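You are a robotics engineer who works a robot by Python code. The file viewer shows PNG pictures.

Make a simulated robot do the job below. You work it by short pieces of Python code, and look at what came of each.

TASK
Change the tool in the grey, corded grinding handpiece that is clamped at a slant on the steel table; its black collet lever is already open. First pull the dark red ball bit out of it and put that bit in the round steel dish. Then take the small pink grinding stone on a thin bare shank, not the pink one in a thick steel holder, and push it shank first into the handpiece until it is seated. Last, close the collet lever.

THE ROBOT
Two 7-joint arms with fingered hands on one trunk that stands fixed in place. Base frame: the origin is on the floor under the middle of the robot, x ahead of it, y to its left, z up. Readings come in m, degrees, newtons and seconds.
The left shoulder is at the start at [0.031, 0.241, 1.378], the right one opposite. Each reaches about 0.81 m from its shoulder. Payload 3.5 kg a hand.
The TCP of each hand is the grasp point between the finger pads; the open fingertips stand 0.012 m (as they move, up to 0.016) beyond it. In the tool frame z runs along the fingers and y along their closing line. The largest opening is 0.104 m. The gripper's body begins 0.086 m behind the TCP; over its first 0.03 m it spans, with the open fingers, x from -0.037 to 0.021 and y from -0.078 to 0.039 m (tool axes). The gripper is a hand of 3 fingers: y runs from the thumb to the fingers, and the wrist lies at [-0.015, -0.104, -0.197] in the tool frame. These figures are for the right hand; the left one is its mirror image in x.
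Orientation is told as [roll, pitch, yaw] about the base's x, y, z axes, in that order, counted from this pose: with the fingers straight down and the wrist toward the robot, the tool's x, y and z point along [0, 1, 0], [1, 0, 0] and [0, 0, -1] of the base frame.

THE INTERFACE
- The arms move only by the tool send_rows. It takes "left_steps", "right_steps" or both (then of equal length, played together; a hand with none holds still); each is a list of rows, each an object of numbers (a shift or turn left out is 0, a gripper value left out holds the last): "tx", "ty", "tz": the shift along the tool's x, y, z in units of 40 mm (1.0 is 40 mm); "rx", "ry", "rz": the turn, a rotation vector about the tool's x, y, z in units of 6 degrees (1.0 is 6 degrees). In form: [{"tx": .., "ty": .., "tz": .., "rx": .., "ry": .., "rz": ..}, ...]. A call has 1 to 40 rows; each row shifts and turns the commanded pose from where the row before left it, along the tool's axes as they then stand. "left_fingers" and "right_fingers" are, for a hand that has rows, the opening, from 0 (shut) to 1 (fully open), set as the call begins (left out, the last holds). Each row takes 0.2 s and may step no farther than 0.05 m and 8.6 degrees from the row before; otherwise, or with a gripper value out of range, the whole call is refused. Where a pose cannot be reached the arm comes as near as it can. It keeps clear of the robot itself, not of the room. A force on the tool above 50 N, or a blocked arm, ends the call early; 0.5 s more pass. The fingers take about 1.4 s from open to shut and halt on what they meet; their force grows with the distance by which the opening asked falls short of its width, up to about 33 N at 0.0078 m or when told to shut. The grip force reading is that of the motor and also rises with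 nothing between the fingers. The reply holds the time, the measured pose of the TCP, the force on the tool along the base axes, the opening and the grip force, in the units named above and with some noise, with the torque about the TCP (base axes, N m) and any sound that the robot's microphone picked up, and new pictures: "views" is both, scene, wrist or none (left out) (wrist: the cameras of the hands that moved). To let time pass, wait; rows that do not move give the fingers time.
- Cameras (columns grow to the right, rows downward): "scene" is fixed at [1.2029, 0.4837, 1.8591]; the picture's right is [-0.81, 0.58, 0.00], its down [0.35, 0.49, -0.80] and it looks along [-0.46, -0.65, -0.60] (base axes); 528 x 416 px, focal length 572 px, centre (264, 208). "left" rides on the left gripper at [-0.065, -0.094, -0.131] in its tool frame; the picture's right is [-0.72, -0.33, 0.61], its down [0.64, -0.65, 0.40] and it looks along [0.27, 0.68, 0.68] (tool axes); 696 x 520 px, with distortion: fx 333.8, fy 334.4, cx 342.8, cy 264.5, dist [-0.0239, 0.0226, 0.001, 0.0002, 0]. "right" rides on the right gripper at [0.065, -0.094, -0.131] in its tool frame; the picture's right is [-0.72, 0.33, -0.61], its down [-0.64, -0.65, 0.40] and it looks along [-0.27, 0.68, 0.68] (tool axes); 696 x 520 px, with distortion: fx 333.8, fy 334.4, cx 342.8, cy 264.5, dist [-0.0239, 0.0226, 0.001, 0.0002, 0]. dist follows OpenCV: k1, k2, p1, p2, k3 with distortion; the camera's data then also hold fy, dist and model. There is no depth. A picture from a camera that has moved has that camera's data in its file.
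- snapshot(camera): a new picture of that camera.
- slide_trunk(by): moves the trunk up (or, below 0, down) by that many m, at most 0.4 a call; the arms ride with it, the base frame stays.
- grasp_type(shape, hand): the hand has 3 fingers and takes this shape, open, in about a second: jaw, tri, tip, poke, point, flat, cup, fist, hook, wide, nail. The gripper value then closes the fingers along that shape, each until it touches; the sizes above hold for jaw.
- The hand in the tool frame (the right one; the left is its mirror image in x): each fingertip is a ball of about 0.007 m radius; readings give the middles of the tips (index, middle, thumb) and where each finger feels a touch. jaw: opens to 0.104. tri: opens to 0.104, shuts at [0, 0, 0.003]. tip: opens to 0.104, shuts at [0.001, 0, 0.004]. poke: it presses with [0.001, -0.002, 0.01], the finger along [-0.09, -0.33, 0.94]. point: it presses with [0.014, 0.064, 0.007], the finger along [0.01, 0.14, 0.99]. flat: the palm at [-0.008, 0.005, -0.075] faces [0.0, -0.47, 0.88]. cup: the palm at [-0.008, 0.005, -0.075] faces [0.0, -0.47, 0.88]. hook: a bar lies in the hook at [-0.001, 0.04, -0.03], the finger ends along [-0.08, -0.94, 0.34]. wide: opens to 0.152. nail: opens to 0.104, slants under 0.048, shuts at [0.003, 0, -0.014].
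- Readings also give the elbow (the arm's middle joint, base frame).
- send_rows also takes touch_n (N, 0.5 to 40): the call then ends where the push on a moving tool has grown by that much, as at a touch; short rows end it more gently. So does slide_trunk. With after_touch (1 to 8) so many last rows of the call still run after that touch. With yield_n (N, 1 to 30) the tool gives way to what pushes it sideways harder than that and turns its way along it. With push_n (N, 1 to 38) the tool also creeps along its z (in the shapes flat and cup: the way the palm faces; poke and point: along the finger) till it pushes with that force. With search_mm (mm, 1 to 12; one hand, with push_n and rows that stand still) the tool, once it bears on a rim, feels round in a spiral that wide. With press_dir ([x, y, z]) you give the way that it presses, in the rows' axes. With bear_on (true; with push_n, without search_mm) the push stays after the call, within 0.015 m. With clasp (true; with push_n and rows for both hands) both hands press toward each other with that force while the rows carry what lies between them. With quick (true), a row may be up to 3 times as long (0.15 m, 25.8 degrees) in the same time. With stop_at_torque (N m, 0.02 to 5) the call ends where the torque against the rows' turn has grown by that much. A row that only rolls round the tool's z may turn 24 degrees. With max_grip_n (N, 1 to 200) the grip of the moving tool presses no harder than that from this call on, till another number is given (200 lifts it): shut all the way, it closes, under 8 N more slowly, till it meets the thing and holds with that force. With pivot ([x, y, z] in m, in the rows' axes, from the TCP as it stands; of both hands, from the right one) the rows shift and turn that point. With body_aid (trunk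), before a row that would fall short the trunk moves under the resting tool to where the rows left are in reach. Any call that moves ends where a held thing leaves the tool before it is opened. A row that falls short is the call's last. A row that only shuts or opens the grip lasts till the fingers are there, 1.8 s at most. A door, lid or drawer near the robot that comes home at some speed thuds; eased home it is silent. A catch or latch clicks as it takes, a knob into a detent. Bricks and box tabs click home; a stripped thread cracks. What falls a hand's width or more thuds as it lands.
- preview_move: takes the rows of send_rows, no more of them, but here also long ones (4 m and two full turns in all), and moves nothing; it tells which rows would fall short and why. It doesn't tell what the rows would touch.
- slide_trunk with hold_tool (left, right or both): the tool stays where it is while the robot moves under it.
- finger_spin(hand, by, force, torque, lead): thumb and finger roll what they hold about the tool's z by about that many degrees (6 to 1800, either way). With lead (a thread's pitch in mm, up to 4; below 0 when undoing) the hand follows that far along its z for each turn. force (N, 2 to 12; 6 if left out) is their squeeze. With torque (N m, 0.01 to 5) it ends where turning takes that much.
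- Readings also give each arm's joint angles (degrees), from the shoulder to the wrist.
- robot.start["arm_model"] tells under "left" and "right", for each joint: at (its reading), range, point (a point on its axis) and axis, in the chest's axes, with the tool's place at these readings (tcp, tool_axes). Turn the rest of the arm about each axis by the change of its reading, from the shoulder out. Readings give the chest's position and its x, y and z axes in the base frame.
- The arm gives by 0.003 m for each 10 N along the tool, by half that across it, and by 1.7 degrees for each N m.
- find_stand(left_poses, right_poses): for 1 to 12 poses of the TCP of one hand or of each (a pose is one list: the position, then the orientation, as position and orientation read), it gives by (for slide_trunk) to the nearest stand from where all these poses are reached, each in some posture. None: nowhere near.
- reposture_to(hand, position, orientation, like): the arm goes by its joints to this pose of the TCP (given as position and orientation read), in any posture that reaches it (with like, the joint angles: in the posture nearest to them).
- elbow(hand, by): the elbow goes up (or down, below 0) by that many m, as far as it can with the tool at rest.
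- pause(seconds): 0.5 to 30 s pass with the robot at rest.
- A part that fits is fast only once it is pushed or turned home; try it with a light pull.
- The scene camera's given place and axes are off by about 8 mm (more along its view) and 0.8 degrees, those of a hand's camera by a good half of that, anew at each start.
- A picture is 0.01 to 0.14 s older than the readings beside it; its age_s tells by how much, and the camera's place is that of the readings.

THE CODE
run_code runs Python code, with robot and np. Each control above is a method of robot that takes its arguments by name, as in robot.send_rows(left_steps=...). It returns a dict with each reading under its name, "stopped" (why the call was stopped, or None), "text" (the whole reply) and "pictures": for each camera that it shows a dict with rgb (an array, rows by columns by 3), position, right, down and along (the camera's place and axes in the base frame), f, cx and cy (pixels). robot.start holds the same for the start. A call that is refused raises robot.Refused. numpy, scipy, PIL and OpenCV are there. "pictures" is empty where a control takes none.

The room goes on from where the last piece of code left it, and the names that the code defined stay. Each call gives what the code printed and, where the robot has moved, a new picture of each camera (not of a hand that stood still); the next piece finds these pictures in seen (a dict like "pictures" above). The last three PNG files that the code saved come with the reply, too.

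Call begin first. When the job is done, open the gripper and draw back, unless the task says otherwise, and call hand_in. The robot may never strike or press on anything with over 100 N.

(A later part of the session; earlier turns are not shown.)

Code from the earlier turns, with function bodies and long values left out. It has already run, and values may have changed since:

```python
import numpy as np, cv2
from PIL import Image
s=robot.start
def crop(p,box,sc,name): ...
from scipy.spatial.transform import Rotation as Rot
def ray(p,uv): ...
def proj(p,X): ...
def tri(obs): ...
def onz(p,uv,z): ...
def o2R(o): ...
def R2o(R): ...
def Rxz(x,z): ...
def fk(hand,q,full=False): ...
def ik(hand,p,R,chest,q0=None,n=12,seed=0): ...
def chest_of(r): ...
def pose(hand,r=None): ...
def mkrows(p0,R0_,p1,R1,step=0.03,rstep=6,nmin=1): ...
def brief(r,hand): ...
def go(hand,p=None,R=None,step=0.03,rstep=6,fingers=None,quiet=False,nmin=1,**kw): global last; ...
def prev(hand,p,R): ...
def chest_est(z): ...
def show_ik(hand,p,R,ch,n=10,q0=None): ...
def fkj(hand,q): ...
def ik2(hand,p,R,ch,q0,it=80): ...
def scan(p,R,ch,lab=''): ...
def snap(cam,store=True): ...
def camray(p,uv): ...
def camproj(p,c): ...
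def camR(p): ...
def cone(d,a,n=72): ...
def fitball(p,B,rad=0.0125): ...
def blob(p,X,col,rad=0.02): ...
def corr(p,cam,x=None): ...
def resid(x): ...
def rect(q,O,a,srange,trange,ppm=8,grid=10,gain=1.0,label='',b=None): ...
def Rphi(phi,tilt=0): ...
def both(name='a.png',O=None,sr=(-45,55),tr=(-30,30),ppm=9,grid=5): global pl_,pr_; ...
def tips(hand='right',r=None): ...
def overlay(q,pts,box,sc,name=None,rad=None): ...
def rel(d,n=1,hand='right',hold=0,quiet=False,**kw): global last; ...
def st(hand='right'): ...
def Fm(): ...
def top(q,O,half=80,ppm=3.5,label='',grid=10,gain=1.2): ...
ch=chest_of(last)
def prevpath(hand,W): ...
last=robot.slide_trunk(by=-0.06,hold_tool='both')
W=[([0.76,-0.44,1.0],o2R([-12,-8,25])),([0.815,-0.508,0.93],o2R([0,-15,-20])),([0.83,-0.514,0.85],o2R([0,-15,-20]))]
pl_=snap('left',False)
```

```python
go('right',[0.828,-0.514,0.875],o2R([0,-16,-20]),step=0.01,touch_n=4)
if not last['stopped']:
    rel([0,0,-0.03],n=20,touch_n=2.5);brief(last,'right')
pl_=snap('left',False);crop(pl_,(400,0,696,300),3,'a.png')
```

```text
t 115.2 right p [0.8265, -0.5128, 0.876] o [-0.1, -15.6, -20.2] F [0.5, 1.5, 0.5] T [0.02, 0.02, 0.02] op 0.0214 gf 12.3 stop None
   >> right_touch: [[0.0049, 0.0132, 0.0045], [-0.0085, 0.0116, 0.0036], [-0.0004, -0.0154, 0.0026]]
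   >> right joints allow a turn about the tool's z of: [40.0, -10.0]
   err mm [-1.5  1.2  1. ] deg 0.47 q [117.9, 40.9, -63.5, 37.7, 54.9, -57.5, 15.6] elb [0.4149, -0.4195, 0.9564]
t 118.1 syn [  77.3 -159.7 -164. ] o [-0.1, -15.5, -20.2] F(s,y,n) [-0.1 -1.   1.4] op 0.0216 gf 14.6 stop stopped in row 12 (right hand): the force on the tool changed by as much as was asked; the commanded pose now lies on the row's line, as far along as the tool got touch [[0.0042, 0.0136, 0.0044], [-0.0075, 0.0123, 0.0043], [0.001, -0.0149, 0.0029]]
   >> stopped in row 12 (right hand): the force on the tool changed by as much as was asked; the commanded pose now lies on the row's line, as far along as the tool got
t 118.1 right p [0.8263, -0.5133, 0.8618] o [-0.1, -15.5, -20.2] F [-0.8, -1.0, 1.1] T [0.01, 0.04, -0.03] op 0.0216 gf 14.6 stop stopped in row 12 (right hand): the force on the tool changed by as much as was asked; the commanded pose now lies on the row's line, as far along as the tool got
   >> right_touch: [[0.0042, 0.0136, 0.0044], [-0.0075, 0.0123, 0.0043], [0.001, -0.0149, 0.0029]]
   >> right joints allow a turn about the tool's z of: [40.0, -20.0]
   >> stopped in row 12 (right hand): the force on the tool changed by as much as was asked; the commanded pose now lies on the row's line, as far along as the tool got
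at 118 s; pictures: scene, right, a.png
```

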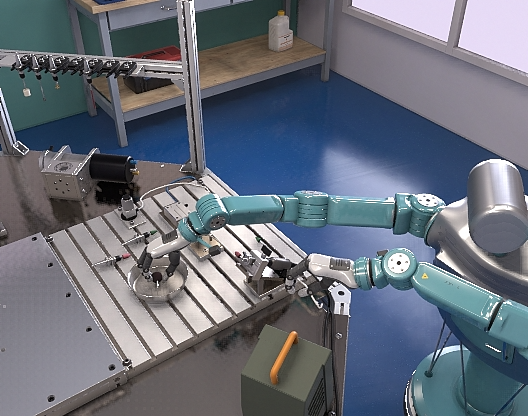

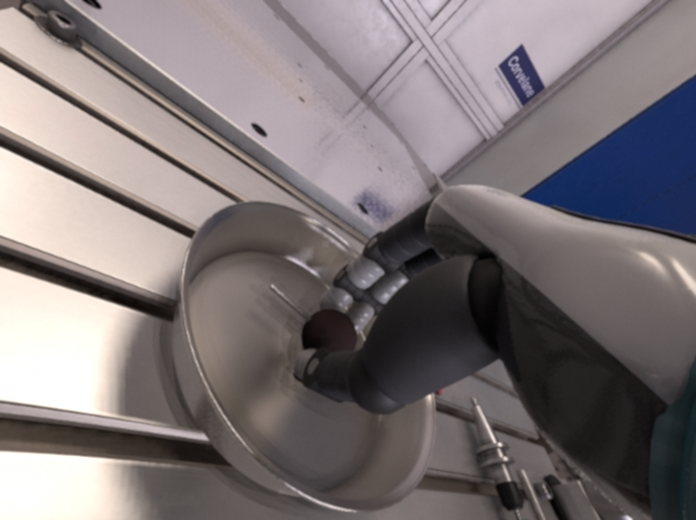

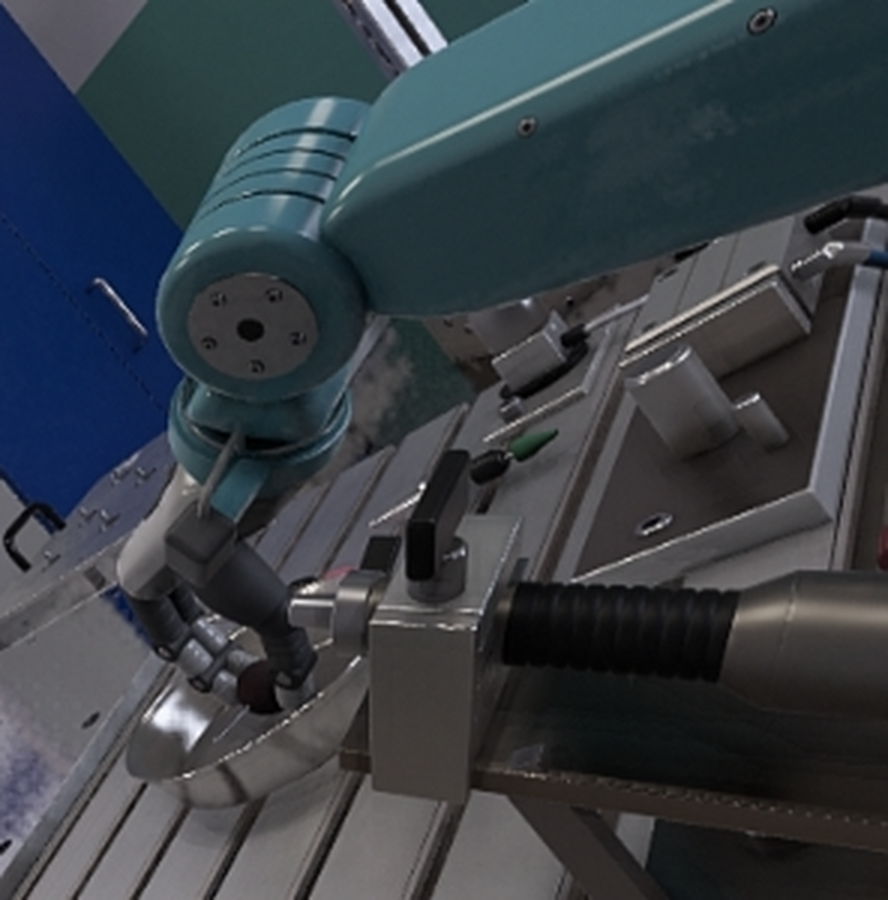

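```python
last=robot.pause(seconds=1);print(last['right_mean force'],last['right_position'],last['right_ft_torque'])
for k in range(8):
    if last['right_mean force'][2]>1.0: break
    rel([0,0,-0.002],n=1,hold=4,quiet=True);print(last['right_mean force'],last['right_position'],last['right_ft_torque'])
pr_=snap('right',False);crop(pr_,(160,180,460,460),3,'a.png')
```

```text
[-0.12, 0.08, 0.38] [0.8263, -0.5133, 0.8619] [0.02, 0.04, 0.01]
[-0.19, 0.27, 2.79] [0.8265, -0.514, 0.8627] [0.03, 0.03, 0.0]
at 120 s; pictures: scene, a.png
```

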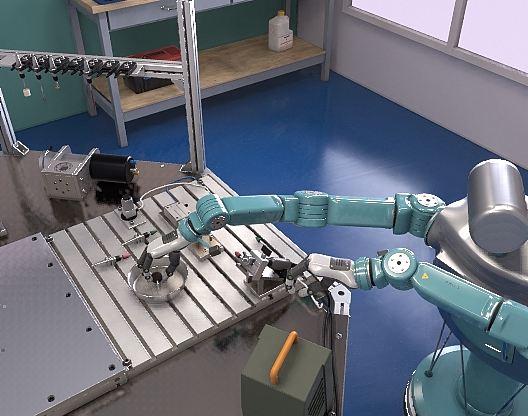

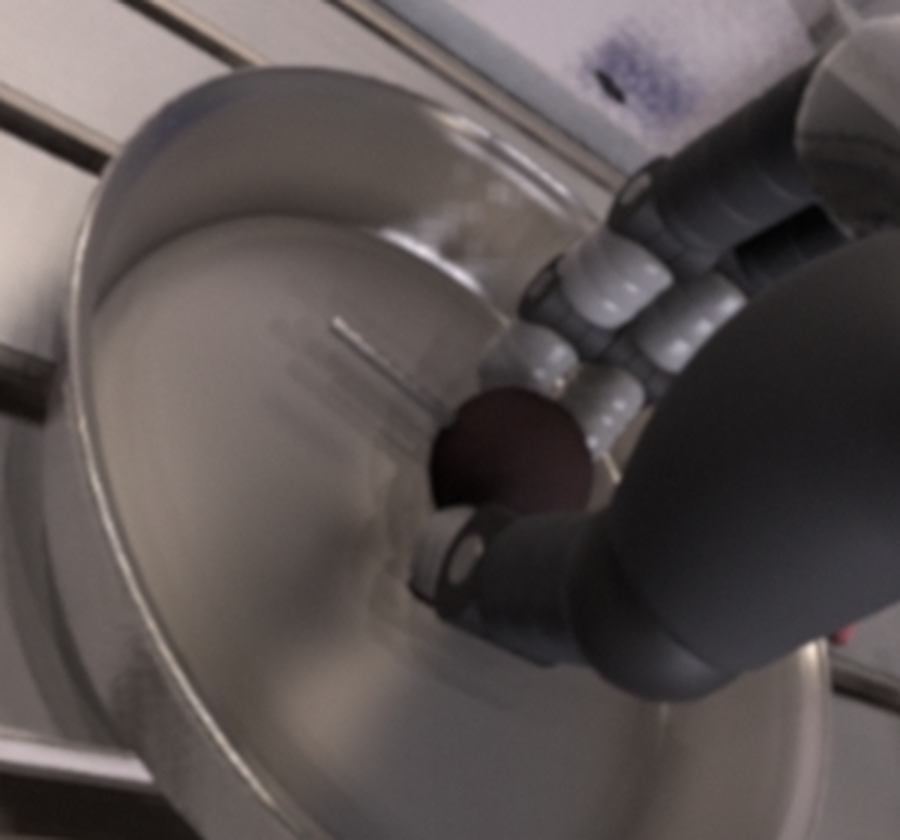

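```python
rel([0,0,0.0012],hold=1,quiet=True)
last=robot.send_rows(right_steps=[{}]*4,right_fingers=0.34);brief(last,'right')
rel([0,0,0.03],n=6,quiet=True,touch_n=6);brief(last,'right')
go('right',[0.80,-0.514,0.95],o2R([0,-16,-20]),step=0.015)
```

```text
t 122.4 right p [0.8271, -0.5134, 0.8644] o [0.0, -15.8, -20.2] F [1.6, -1.2, 4.7] T [0.04, 0.06, -0.06] op 0.0374 gf 0.0 stop None
   >> right_touch: [-, -, [0.0034, -0.03, 0.0119]]
   >> right joints allow a turn about the tool's z of: [40.0, -20.0]
t 124.1 right p [0.8276, -0.5145, 0.8898] o [-0.1, -15.7, -20.2] F [-0.3, 0.2, -1.0] T [0.01, -0.01, -0.03] op 0.0373 gf 0.1 stop None
   >> right joints allow a turn about the tool's z of: [30.0, -10.0]
t 126.0 right p [0.7988, -0.5156, 0.9498] o [-0.3, -16.2, -19.6] F [0.1, 0.6, -0.3] T [-0.02, 0.01, -0.03] op 0.0373 gf 0.0 stop None
   >> right joints allow a turn about the tool's z of: [50.0, -20.0]
   err mm [-1.2 -1.6 -0.2] deg 0.47 q [124.7, 43.3, -60.8, 42.7, 53.8, -67.1, 14.0] elb [0.4041, -0.4296, 0.9886]
at 126 s; pictures: scene, right
```

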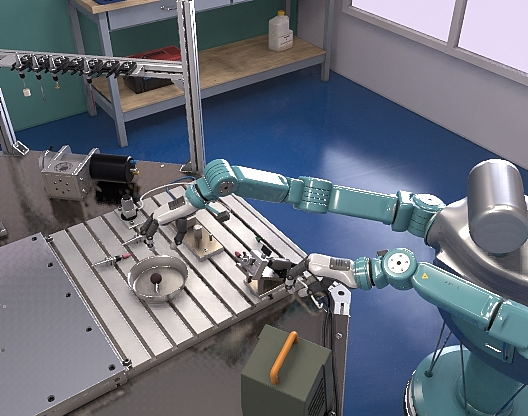

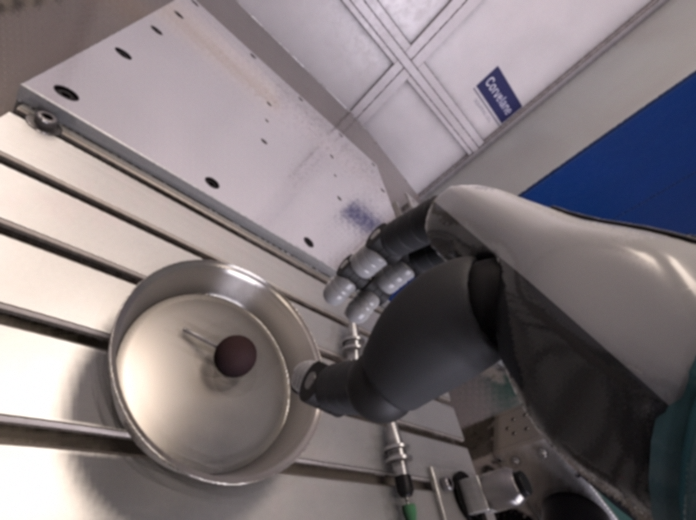

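```python
q=corr(seen['right'],'right');f=fitball(q,np.array([0.83,-0.515,0.855]),0.0141)
print('ball in dish',q['position']+camR(q)@f[0]*0.0141/np.sin(f[1]),f[2:])
go('right',[0.71,-0.51,0.97],o2R([0,-10,-10]))
last=robot.slide_trunk(by=0.06,hold_tool='both');print(last['right_joint angles'],last['right_position'],last['left_position'],last['stopped'])
VP=[]
for p_,o in [([0.64,-0.53,0.92],[0,0,0]),([0.61,-0.51,0.90],[0,0,10])]:
    go('right',p_,o);robot.pause(seconds=0.5);VP.append(snap('right',False))
PK=np.array([0.5993,-0.4917,0.8375])
Image.fromarray(np.hstack([top(corr(p,'right'),PK+[0,0.01,0],35,9,'',5) for p in VP])).save('a.png')
```

```text
ball in dish [ 0.8304 -0.5129  0.8594] (0.12953766002531736, 72)
t 127.3 right p [0.7101, -0.5064, 0.9699] o [0.1, -10.0, -10.4] F [0.3, -0.3, -0.6] T [-0.02, -0.01, 0.01] op 0.0373 gf 0.0 stop None
   >> right joints allow a turn about the tool's z of: [90.0, -40.0]
   err mm [ 0.1  3.6 -0.1] deg 0.4 q [126.1, 57.7, -59.4, 64.0, 66.2, -81.9, 10.8] elb [0.3469, -0.4842, 0.9789]
[112.5, 57.4, -60.2, 63.2, 65.9, -72.9, 11.8] [0.713, -0.5079, 0.9686] [0.6546, -0.1697, 1.0] None
t 130.4 right p [0.6381, -0.5293, 0.9215] o [0.1, -0.4, 0.4] F [-0.2, -0.5, -0.1] T [0.04, 0.03, 0.0] op 0.0373 gf 0.1 stop None
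   >> right joints allow a turn about the tool's z of: [120.0, -40.0]
   err mm [-1.9  0.7  1.5] deg 0.57 q [106.1, 67.4, -57.5, 69.1, 78.7, -78.8, -1.9] elb [0.2798, -0.5111, 1.0022]
t 131.7 right p [0.6085, -0.5107, 0.9005] o [0.4, 0.2, 9.7] F [-0.5, -0.2, 0.3] T [-0.02, -0.04, 0.0] op 0.0373 gf 0.0 stop None
   >> right joints allow a turn about the tool's z of: [150.0, -50.0]
   err mm [-1.5 -0.7  0.5] deg 0.54 q [100.1, 73.8, -56.1, 77.9, 87.0, -76.6, -7.5] elb [0.2536, -0.5248, 0.9933]
at 132 s; pictures: scene, right, a.png
```

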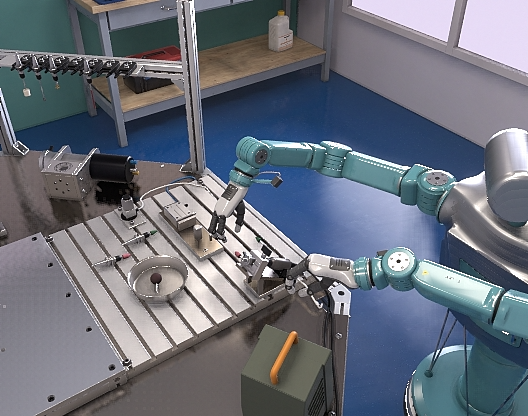

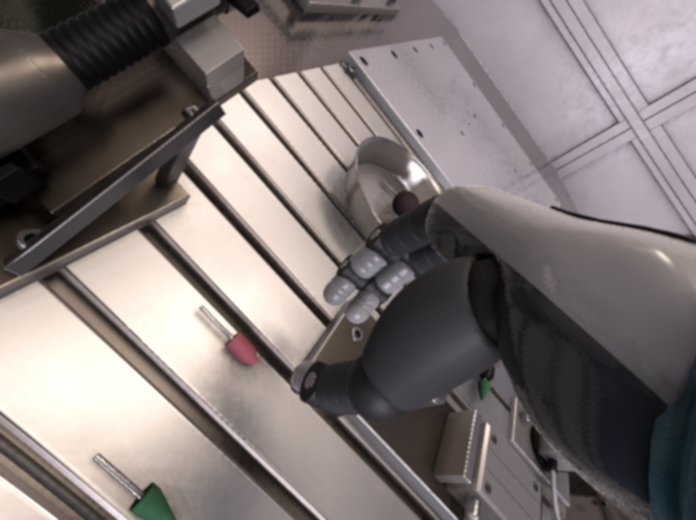

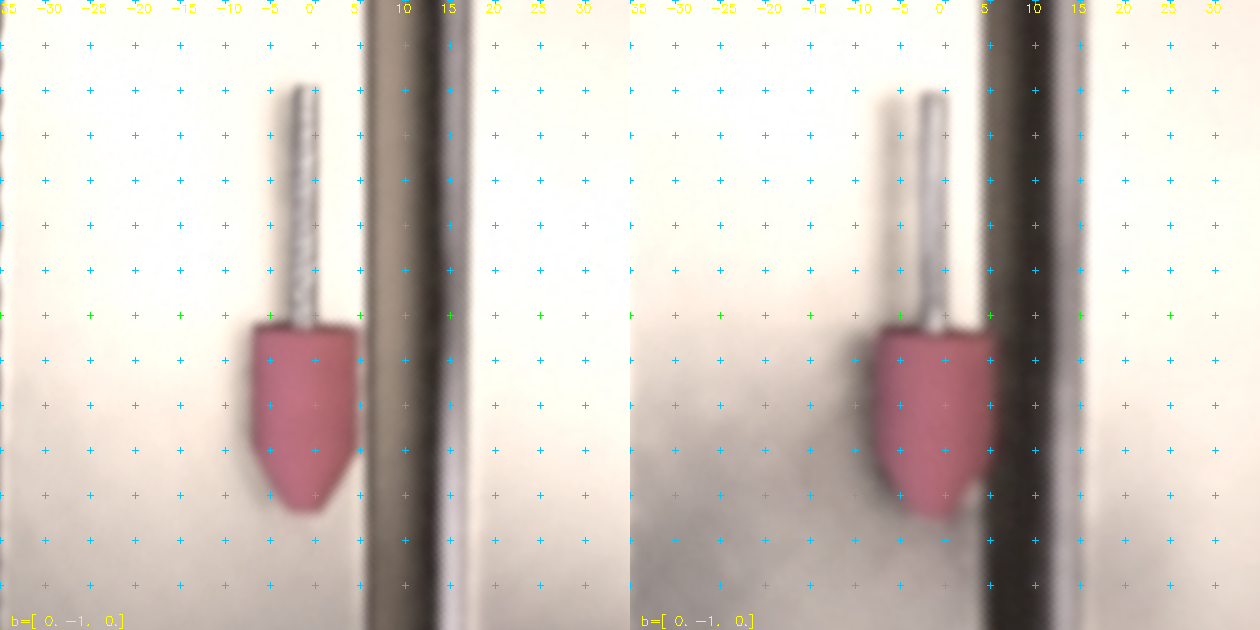

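```python
ims=[]
for sh in ['jaw','tri','nail','tip']:
    if sh!='jaw': last=robot.grasp_type(shape=sh,hand='right')
    for f in (0.24,0.11):
        last=robot.send_rows(right_steps=[{}]*4,right_fingers=f,max_grip_n=20);print(sh,f,last['right_opening'],last['right_fingertips'],last['right_position'])
    p=snap('right',False);ims.append(np.array(Image.fromarray(p['rgb']).crop((260,230,440,430)).resize((540,600),Image.LANCZOS)))
Image.fromarray(np.vstack([np.hstack(ims[:2]),np.hstack(ims[2:])])).save('a.png')
```

```text
jaw 0.24 0.0237 [[0.0064, 0.0194, 0.0041], [-0.0114, 0.02, 0.0039], [0.0005, -0.0198, 0.0031]] [0.6089, -0.5103, 0.901]
jaw 0.11 0.0112 [[0.006, 0.0121, 0.004], [-0.0112, 0.0118, 0.0043], [-0.0002, -0.0122, 0.0024]] [0.6089, -0.5104, 0.901]
tri 0.24 0.0243 [[0.0084, 0.0185, 0.004], [-0.0074, 0.0191, 0.0044], [0.0002, -0.02, 0.0026]] [0.6089, -0.5104, 0.901]
tri 0.11 0.0099 [[0.0081, 0.0124, 0.0041], [-0.0091, 0.012, 0.0052], [-0.0003, -0.0127, 0.0033]] [0.6089, -0.5104, 0.901]
nail 0.24 0.0251 [[0.0018, 0.0202, -0.0127], [-0.0092, -0.0037, -0.0468], [0.0018, -0.0207, -0.0154]] [0.6089, -0.5104, 0.901]
nail 0.11 0.0112 [[0.0034, 0.0127, -0.0141], [-0.0092, -0.0037, -0.0468], [0.0038, -0.0138, -0.0151]] [0.6089, -0.5104, 0.901]
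tip 0.24 0.0256 [[-0.0001, 0.0191, 0.0043], [-0.0092, -0.0037, -0.0468], [0.0, -0.0214, 0.0027]] [0.6089, -0.5104, 0.901]
tip 0.11 0.0127 [[0.0018, 0.0129, 0.0035], [-0.0092, -0.0037, -0.0468], [-0.0001, -0.0135, 0.0034]] [0.6089, -0.5104, 0.901]
at 149 s; pictures: scene, right, a.png
```

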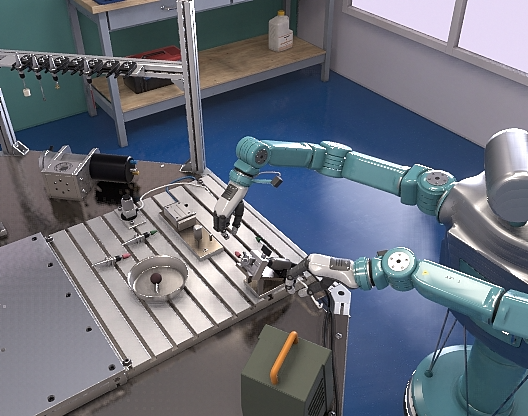

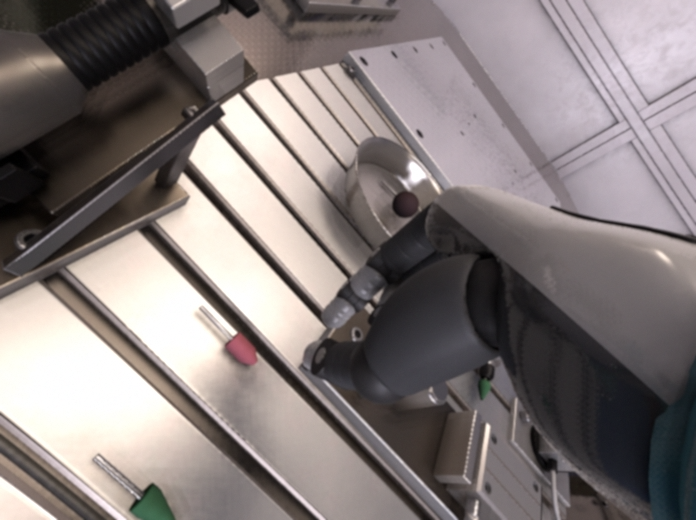

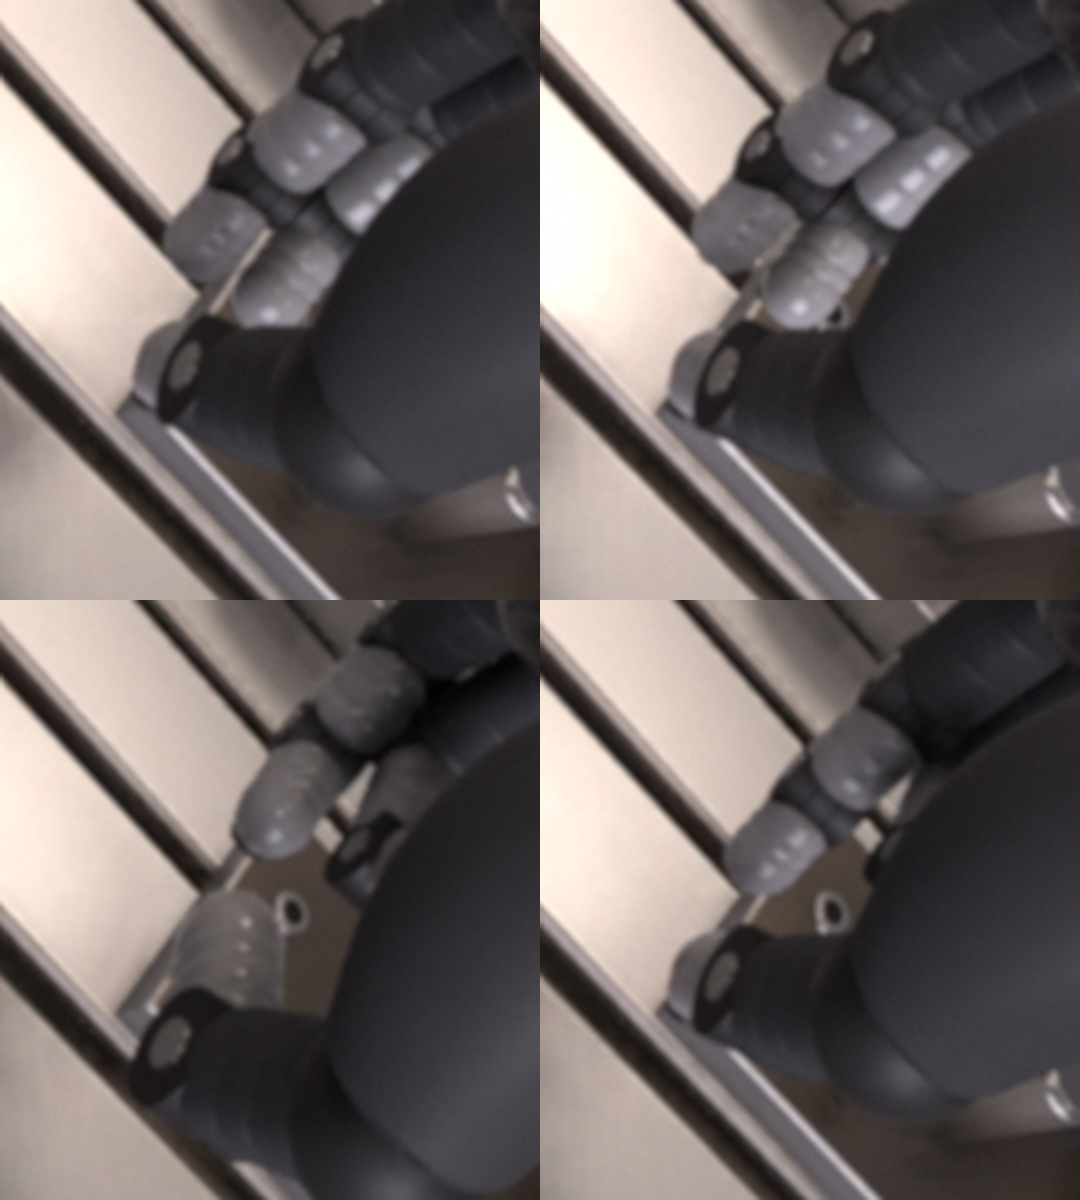

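```python
ST=np.array([0.598,-0.4900,0.8372])
Rp=o2R([0,4,0])
def goc(p,R,tol=0.0007,**kw):
    go('right',p,R,quiet=True,**kw)
    for k in range(2):
        if last['stopped']: break
        pe,Re=pose('right')
        if np.linalg.norm(pe-p)<tol and np.degrees(Rot.from_matrix(Re.T@R).magnitude())<0.4: break
        go('right',p,R,quiet=True)
    brief(last,'right');print('  err',(pose('right')[0]-p)*1000,last['right_joint angles'])
last=robot.send_rows(right_steps=[{}]*2,right_fingers=0.2)
Pp=ST-Rp@np.array([0.001,-0.0003,0.0035])
goc(Pp+[0,0,0.02],Rp,step=0.015)
pr_=snap('right',False);q=corr(pr_,'right');T=tips()[[0,2]];print(T,last['right_opening'])
a=overlay(q,np.vstack([T,T-[0,0,0.02],ST,ST+[0,0.0335,0]]),(220,250,400,430),4)
Image.fromarray(np.hstack([a,top(q,ST,40,9,'',5)])).save('a.png')
```

```text
t 152.2 right p [0.5983, -0.4891, 0.8608] o [0.6, 4.2, -0.2] F [0.5, -0.7, -0.8] T [-0.03, -0.01, 0.02] op 0.0222 gf 0.0 stop None
   >> right joints allow a turn about the tool's z of: [140.0, -70.0]
  err [-0.2434  1.9     0.1295] [95.6, 75.7, -58.6, 87.7, 80.1, -74.6, 10.7]
[[ 0.6145 -0.4886  0.8557]
 [ 0.5803 -0.4902  0.8592]] 0.0222
at 152 s; pictures: scene, right, a.png
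```

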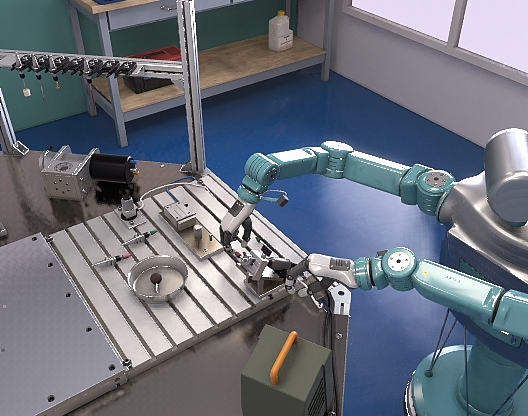

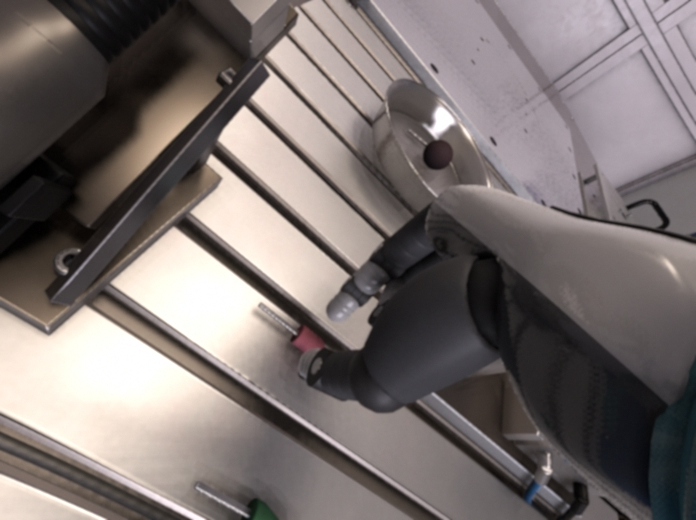

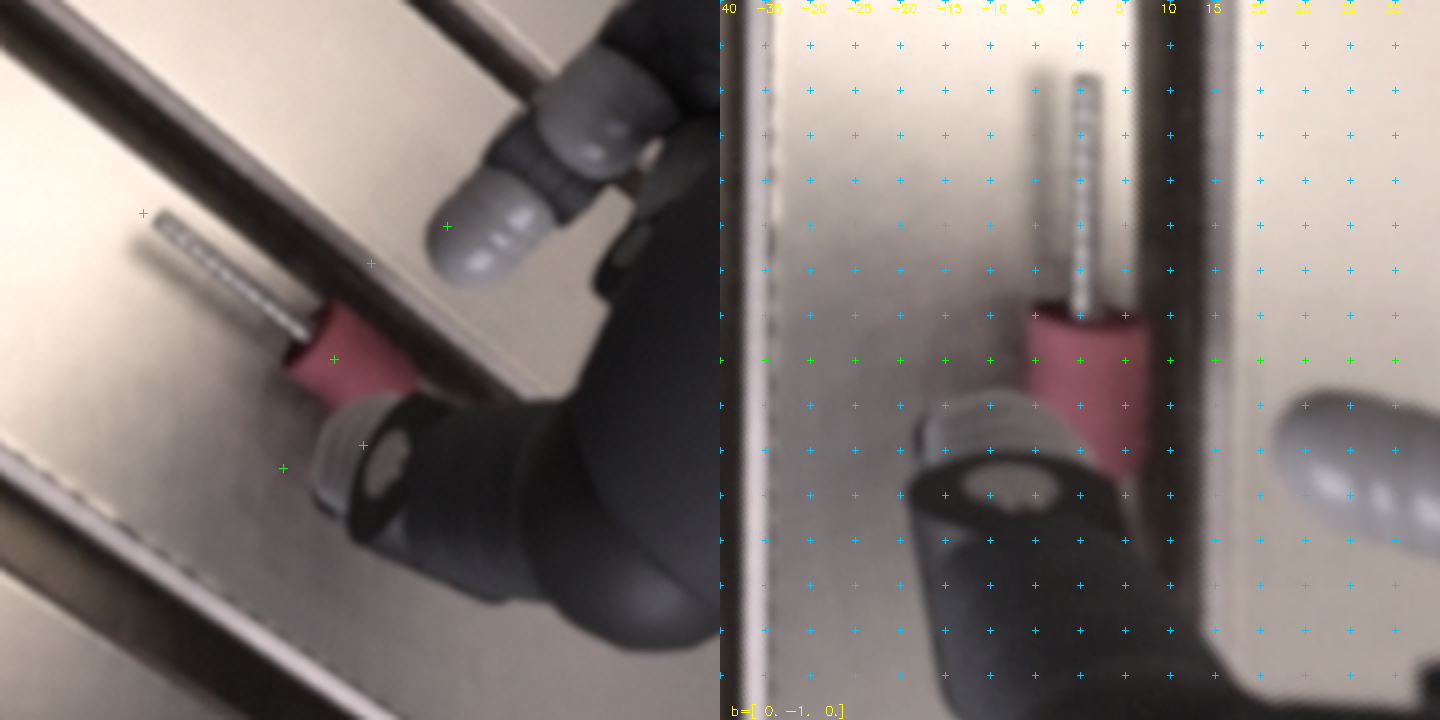

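```python
print(last['right_fingertips'])
rel([0.0005,-0.003,-0.011],n=4,hold=3,quiet=True,touch_n=3);brief(last,'right');print(last['right_fingertips'])
pr_=snap('right',False);q=corr(pr_,'right');T=tips()[[0,2]];print(T,last['right_opening'])
a=overlay(q,np.vstack([T,ST,ST+[0,0.0335,0]]),(220,250,400,430),4,rad=0.007)
Image.fromarray(np.hstack([a,top(q,ST,40,9,'',5)])).save('a.png')
```

```text
[[0.0005, 0.0165, 0.0039], [-0.0092, -0.0037, -0.0468], [-0.0012, -0.0178, 0.0029]]
t 153.8 right p [0.5997, -0.4941, 0.8505] o [0.5, 4.2, -0.2] F [-0.6, -0.7, 0.2] T [0.01, 0.02, 0.0] op 0.0222 gf 0.1 stop None
   >> right joints allow a turn about the tool's z of: [140.0, -70.0]
[[0.0005, 0.0165, 0.0039], [-0.0092, -0.0037, -0.0468], [-0.0012, -0.0178, 0.0029]]
[[ 0.6159 -0.4936  0.8454]
 [ 0.5817 -0.4952  0.8489]] 0.0222
at 154 s; pictures: scene, right, a.png
```

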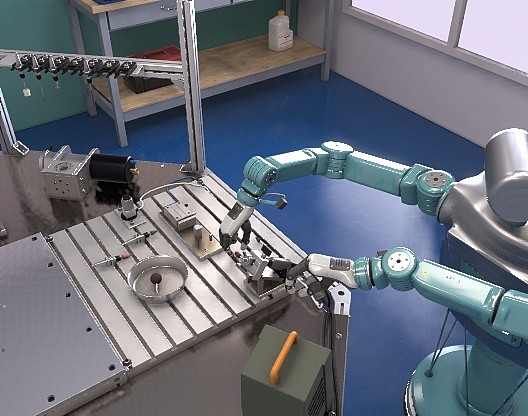

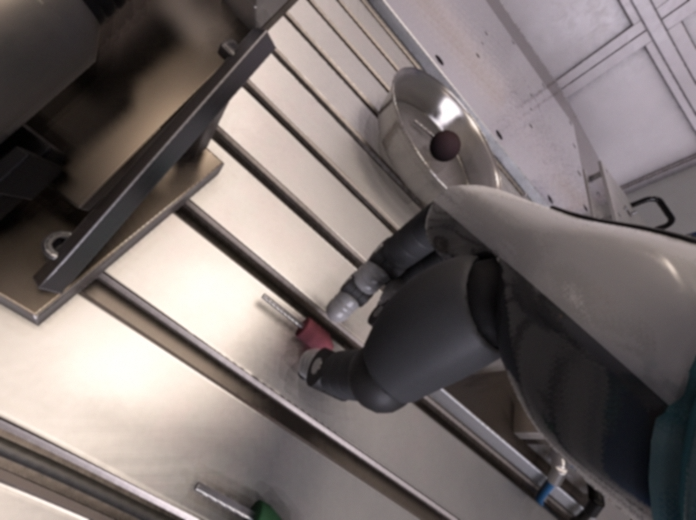

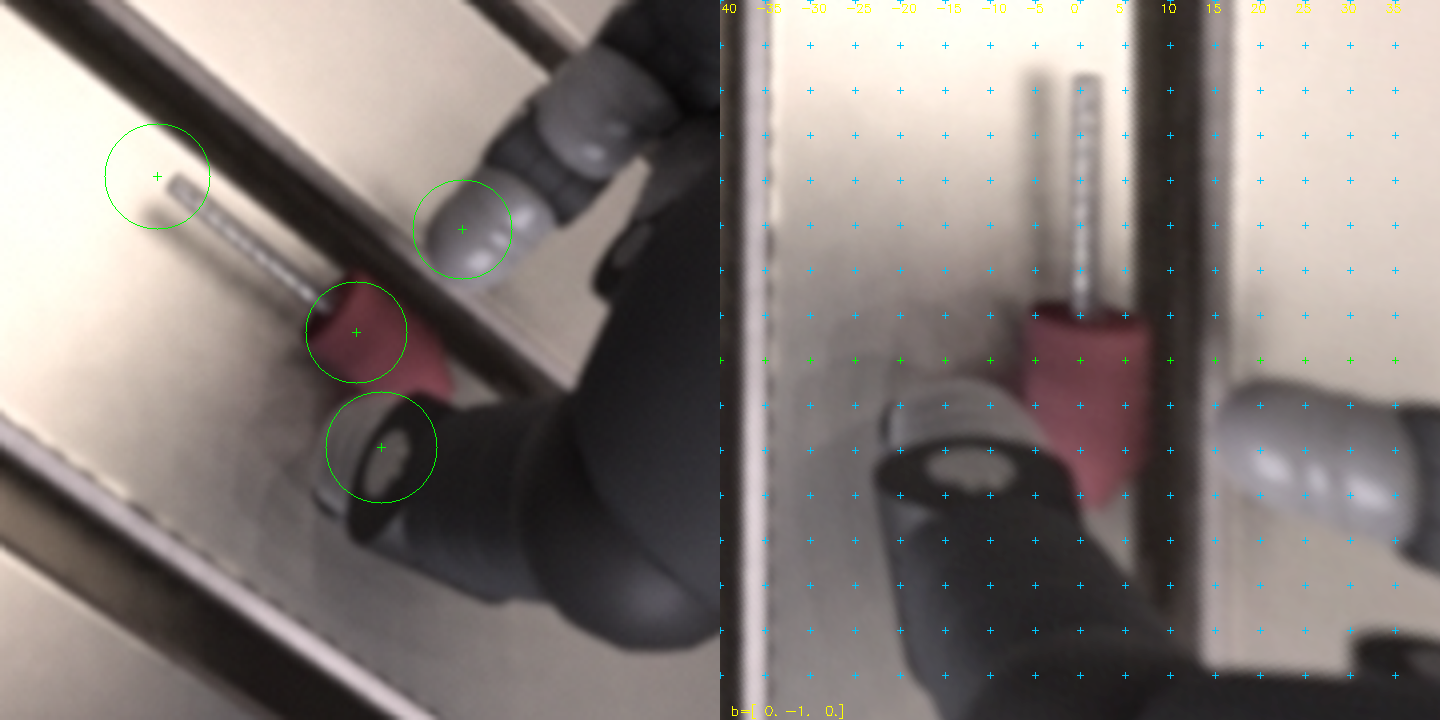

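```python
# nominal mount from the start data
p0=s['pictures']['right'];pp,RR=pose('right',s)
print(RR.T@(p0['position']-pp),RR.T@camR(p0))
for k in range(3):
    r_=robot.snapshot(camera='right');p=r_['pictures']['right']
    print(p['position'],p['along'],r_.get('right_position'),r_.get('right_orientation'))
pp,RR=pose('right');print(RR.T@(p['position']-pp),RR.T@camR(p))
print(r_['text'])
```

```text
[ 0.0628 -0.0917 -0.1311] [[-0.7189 -0.6402 -0.2708]
 [ 0.3257 -0.6544  0.6824]
 [-0.6141  0.4024  0.679 ]]
[ 0.5158 -0.4314  0.9877] [ 0.6319 -0.2657 -0.7281] None None
[ 0.5158 -0.4314  0.9877] [ 0.6319 -0.2657 -0.7281] None None
[ 0.5158 -0.4314  0.9877] [ 0.6319 -0.2657 -0.7281] None None
[ 0.0635 -0.0939 -0.1301] [[-0.719  -0.6407 -0.2694]
 [ 0.325  -0.6526  0.6844]
 [-0.6143  0.4045  0.6775]]
taken
at 154 s; pictures: none, as the robot has not moved
```

```python
rel([0,0.003,-0.002],n=2,hold=3,quiet=True);print(last['right_mean force'])
for k in range(10):
    rel([0,0,-0.0012],n=1,hold=4,quiet=True);print(last['right_mean force'],last['right_position'],last.get('right_touch'))
    if last['right_mean force'][2]>0.9: break
pr_=snap('right',False);q=corr(pr_,'right')
MR=np.array([[-0.719,-0.6405,-0.27],[0.3254,-0.6535,0.6834],[-0.6142,0.4035,0.6783]]);U,_,Vt=np.linalg.svd(MR);MR=U@Vt;MT=np.array([0.065,-0.094,-0.131])
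def campose(p):
    R=camR(p)@MR.T;return p['position']-R@MT,R
pc,Rc=campose(pr_);print(pc,R2o(Rc));T=pc+np.array(last['right_fingertips'])[[0,2]]@Rc.T;print(T)
a=overlay(q,T,(220,250,400,430),4,rad=0.007)
Image.fromarray(np.hstack([a,top(q,ST,40,9,'',5)])).save('a.png')
```

```text
[0.49, -0.06, -0.13]
[0.05, 0.06, -0.2] [0.5989, -0.491, 0.8475] None
[0.07, 0.12, 0.33] [0.6004, -0.4902, 0.8455] None
[0.02, -0.08, 0.09] [0.6006, -0.4901, 0.8457] None
[0.21, -0.14, 0.2] [0.6005, -0.4895, 0.8427] None
[0.45, -0.23, 1.6] [0.6004, -0.4896, 0.843] [[0.0029, 0.0191, 0.013], None, None]
[ 0.6018 -0.491   0.8447] [ 0.6157  3.9964 -0.1704]
[[ 0.618  -0.4905  0.8396]
 [ 0.5822 -0.4912  0.8427]]
at 161 s; pictures: scene, right, a.png
```

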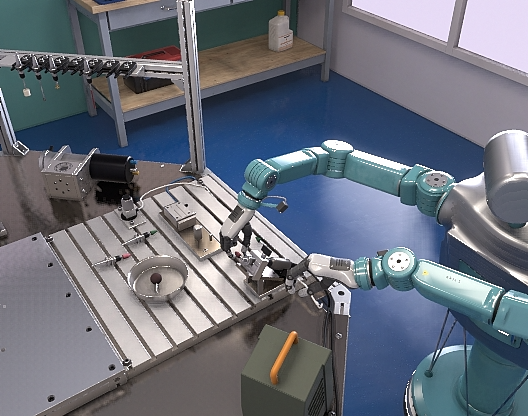

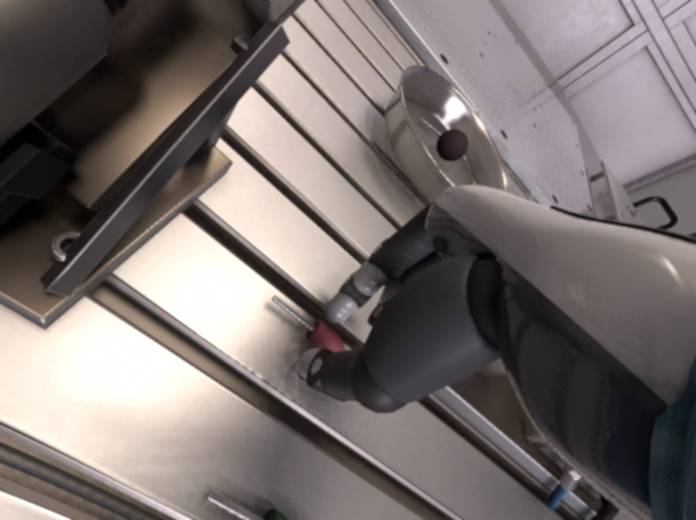

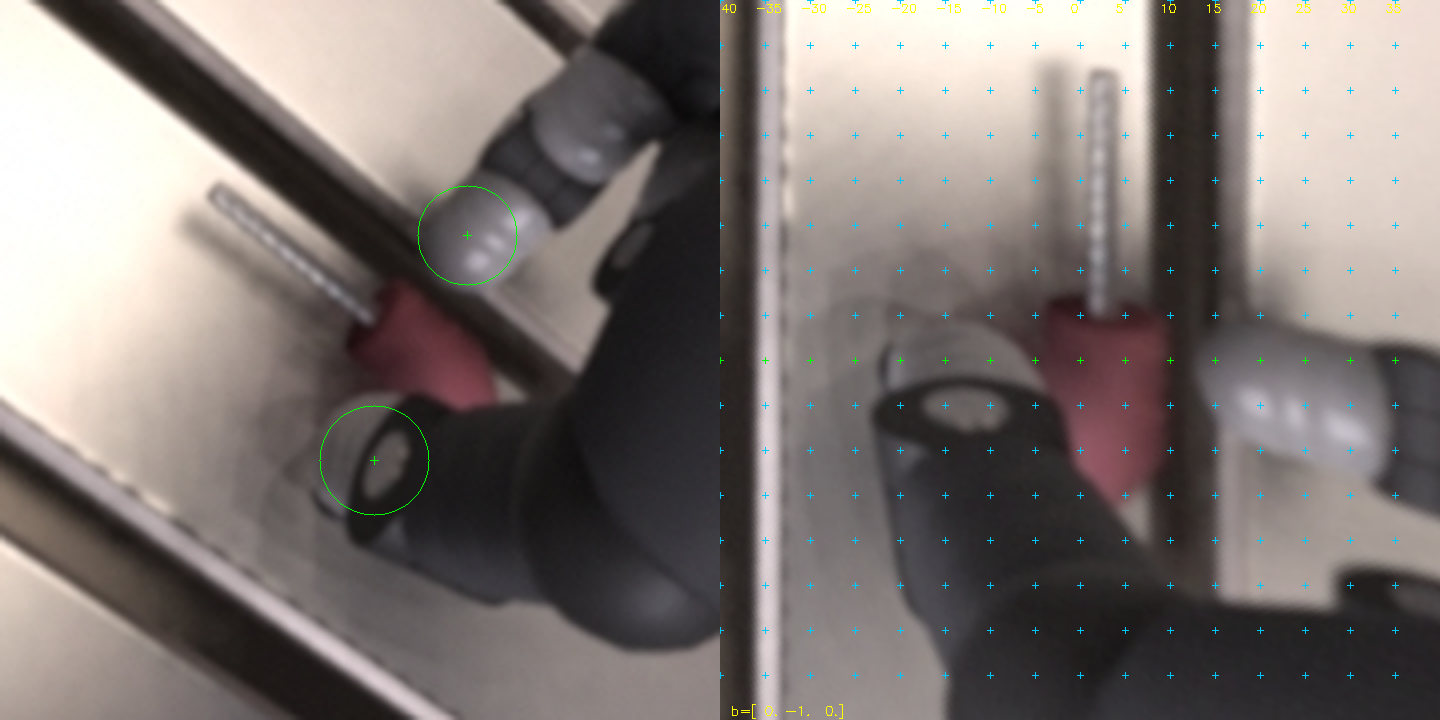

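```python
# pitch about base y by -3 deg = about tool x by -3 deg (tool x is base y)
last=robot.send_rows(right_steps=[dict(rx=-0.25,tz=-0.01)]*2+[{}]*3,pivot=[0.0,0.018,0.012]);brief(last,'right');print(last['right_mean force'])
last=robot.send_rows(right_steps=[{}]*5,right_fingers=0.155);brief(last,'right');print(last['right_mean force'],last['right_fingertips'])
for k in range(6):
    if last['right_mean force'][2]>1.5: break
    rel([0,0,-0.001],n=1,hold=4,quiet=True);print(last['right_mean force'],last['right_position'],last.get('right_touch'))
def pickview():
    global pr_
    pr_=snap('right',False);q=corr(pr_,'right')
    pc,Rc=campose(pr_);print(pc,R2o(Rc));T=pc+np.array(last['right_fingertips'])[[0,2]]@Rc.T;print(T)
    a=overlay(q,T,(220,250,400,430),4,rad=0.007)
    Image.fromarray(np.hstack([a,top(q,ST,40,9,'',5)])).save('a.png')
pickview()
```

```text
t 162.0 right p [0.5996, -0.4905, 0.843] o [0.2, 1.1, -0.4] F [-1.4, -0.2, -0.3] T [0.02, -0.01, 0.0] op 0.0235 gf 0.1 stop None
   >> right joints allow a turn about the tool's z of: [150.0, -80.0]
[0.15, 0.01, 0.79]
t 163.9 right p [0.5996, -0.4901, 0.843] o [0.2, 1.4, -0.2] F [0.4, -1.0, 0.0] T [0.04, 0.04, 0.0] op 0.0119 gf 0.9 stop None
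   >> right_touch: [-, -, [0.0002, -0.0052, 0.006]]
   >> right joints allow a turn about the tool's z of: [150.0, -80.0]
[-0.03, -0.03, 0.57] [[0.0012, 0.013, 0.0037], [-0.0078, -0.0041, -0.0508], [-0.0006, -0.0121, 0.0031]]
[-0.27, 0.08, 1.14] [0.5981, -0.4906, 0.8406] [None, None, [0.0025, -0.0106, 0.0091]]
[-0.37, -0.66, 2.25] [0.5991, -0.4888, 0.8417] [None, None, [0.0032, -0.014, 0.0112]]
[ 0.599  -0.4886  0.8409] [ 0.2972  1.2412 -0.2531]
[[ 0.612  -0.4875  0.8369]
 [ 0.5869 -0.4892  0.838 ]]
at 166 s; pictures: scene, right, a.png
```

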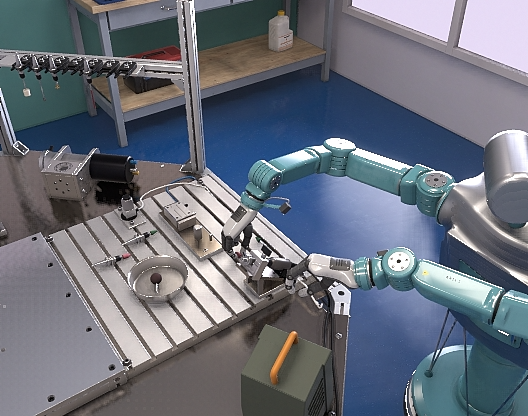

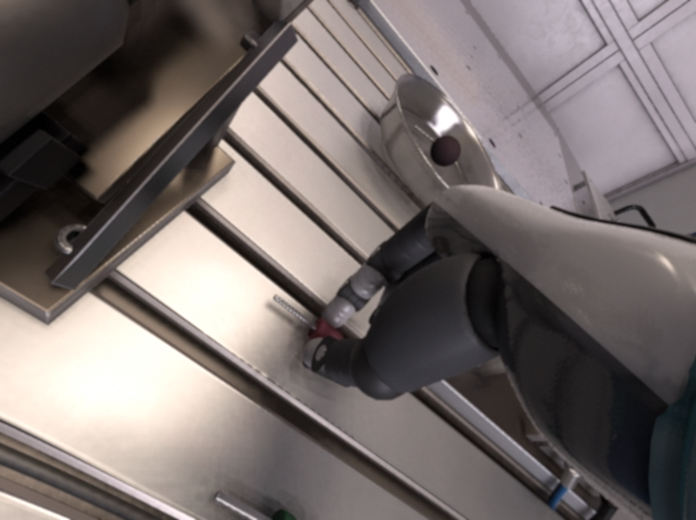

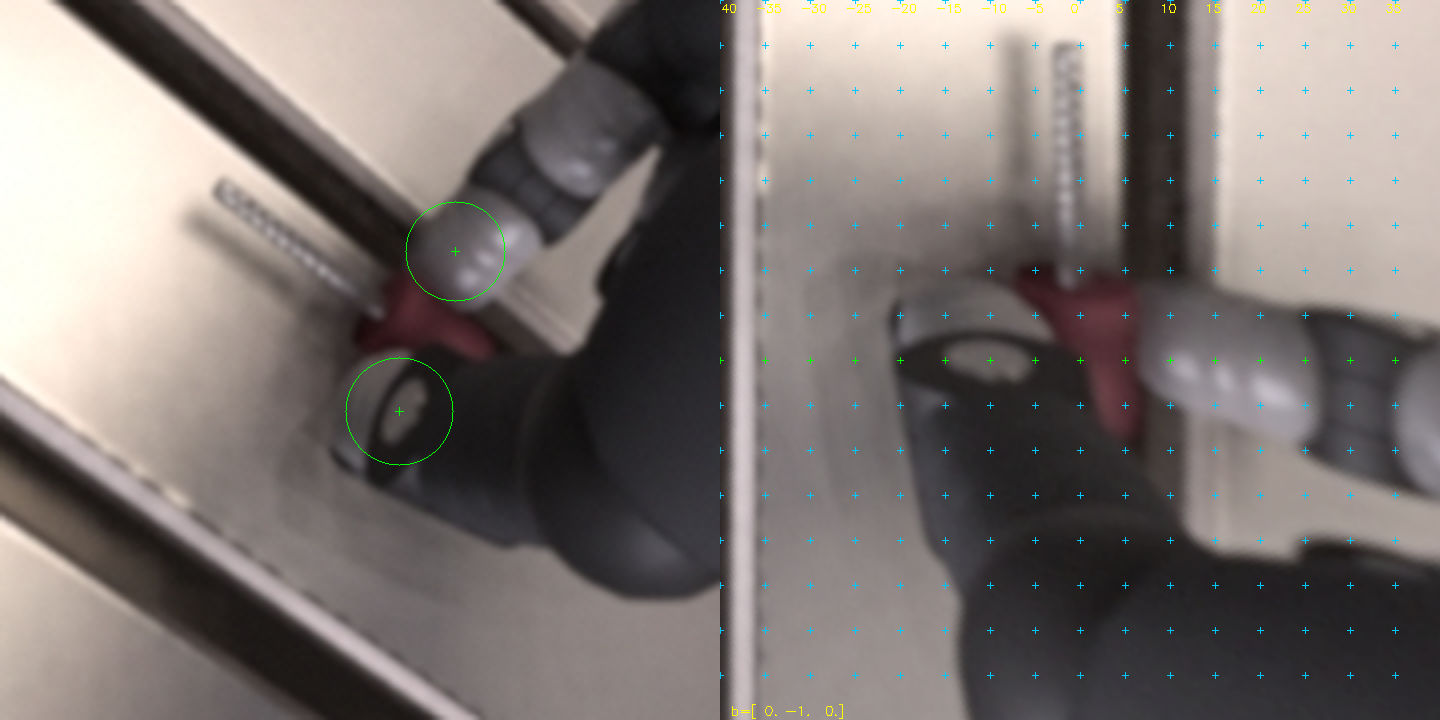

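```python
last=robot.send_rows(right_steps=[{}]*6,right_fingers=0.0,max_grip_n=7);brief(last,'right');print(last['right_mean force'],last['right_fingertips'])
rel([0,0,0.016],n=4,hold=1,quiet=True);brief(last,'right');print(last['right_fingertips'])
pickview()
```

```text
t 167.7 right p [0.5992, -0.4887, 0.8418] o [0.3, 1.2, -0.2] F [-0.5, -0.3, 2.5] T [0.03, -0.01, 0.0] op 0.0077 gf 7.4 stop None
   >> right_touch: [[0.0009, 0.0058, 0.004], -, [0.0009, -0.0058, 0.0048]]
   >> right joints allow a turn about the tool's z of: [150.0, -80.0]
[-0.07, -0.21, 2.4] [[0.0009, 0.0095, 0.0033], [-0.0075, -0.0034, -0.0576], [0.0007, -0.0111, 0.0026]]
t 168.9 right p [0.5978, -0.4893, 0.856] o [0.3, 1.2, -0.2] F [-0.8, 0.4, -0.7] T [0.01, -0.01, 0.01] op 0.0076 gf 7.2 stop None
   >> right_touch: [[0.0014, 0.0064, 0.0055], -, [0.0, -0.0061, 0.0053]]
   >> right joints allow a turn about the tool's z of: [150.0, -80.0]
[[0.0009, 0.0095, 0.0033], [-0.0074, -0.0021, -0.0589], [0.0007, -0.0111, 0.0026]]
[ 0.6001 -0.491   0.8561] [ 0.2137  1.2343 -0.1538]
[[ 0.6095 -0.4901  0.8526]
 [ 0.5889 -0.4902  0.8537]]
at 169 s; pictures: scene, right, a.png
```

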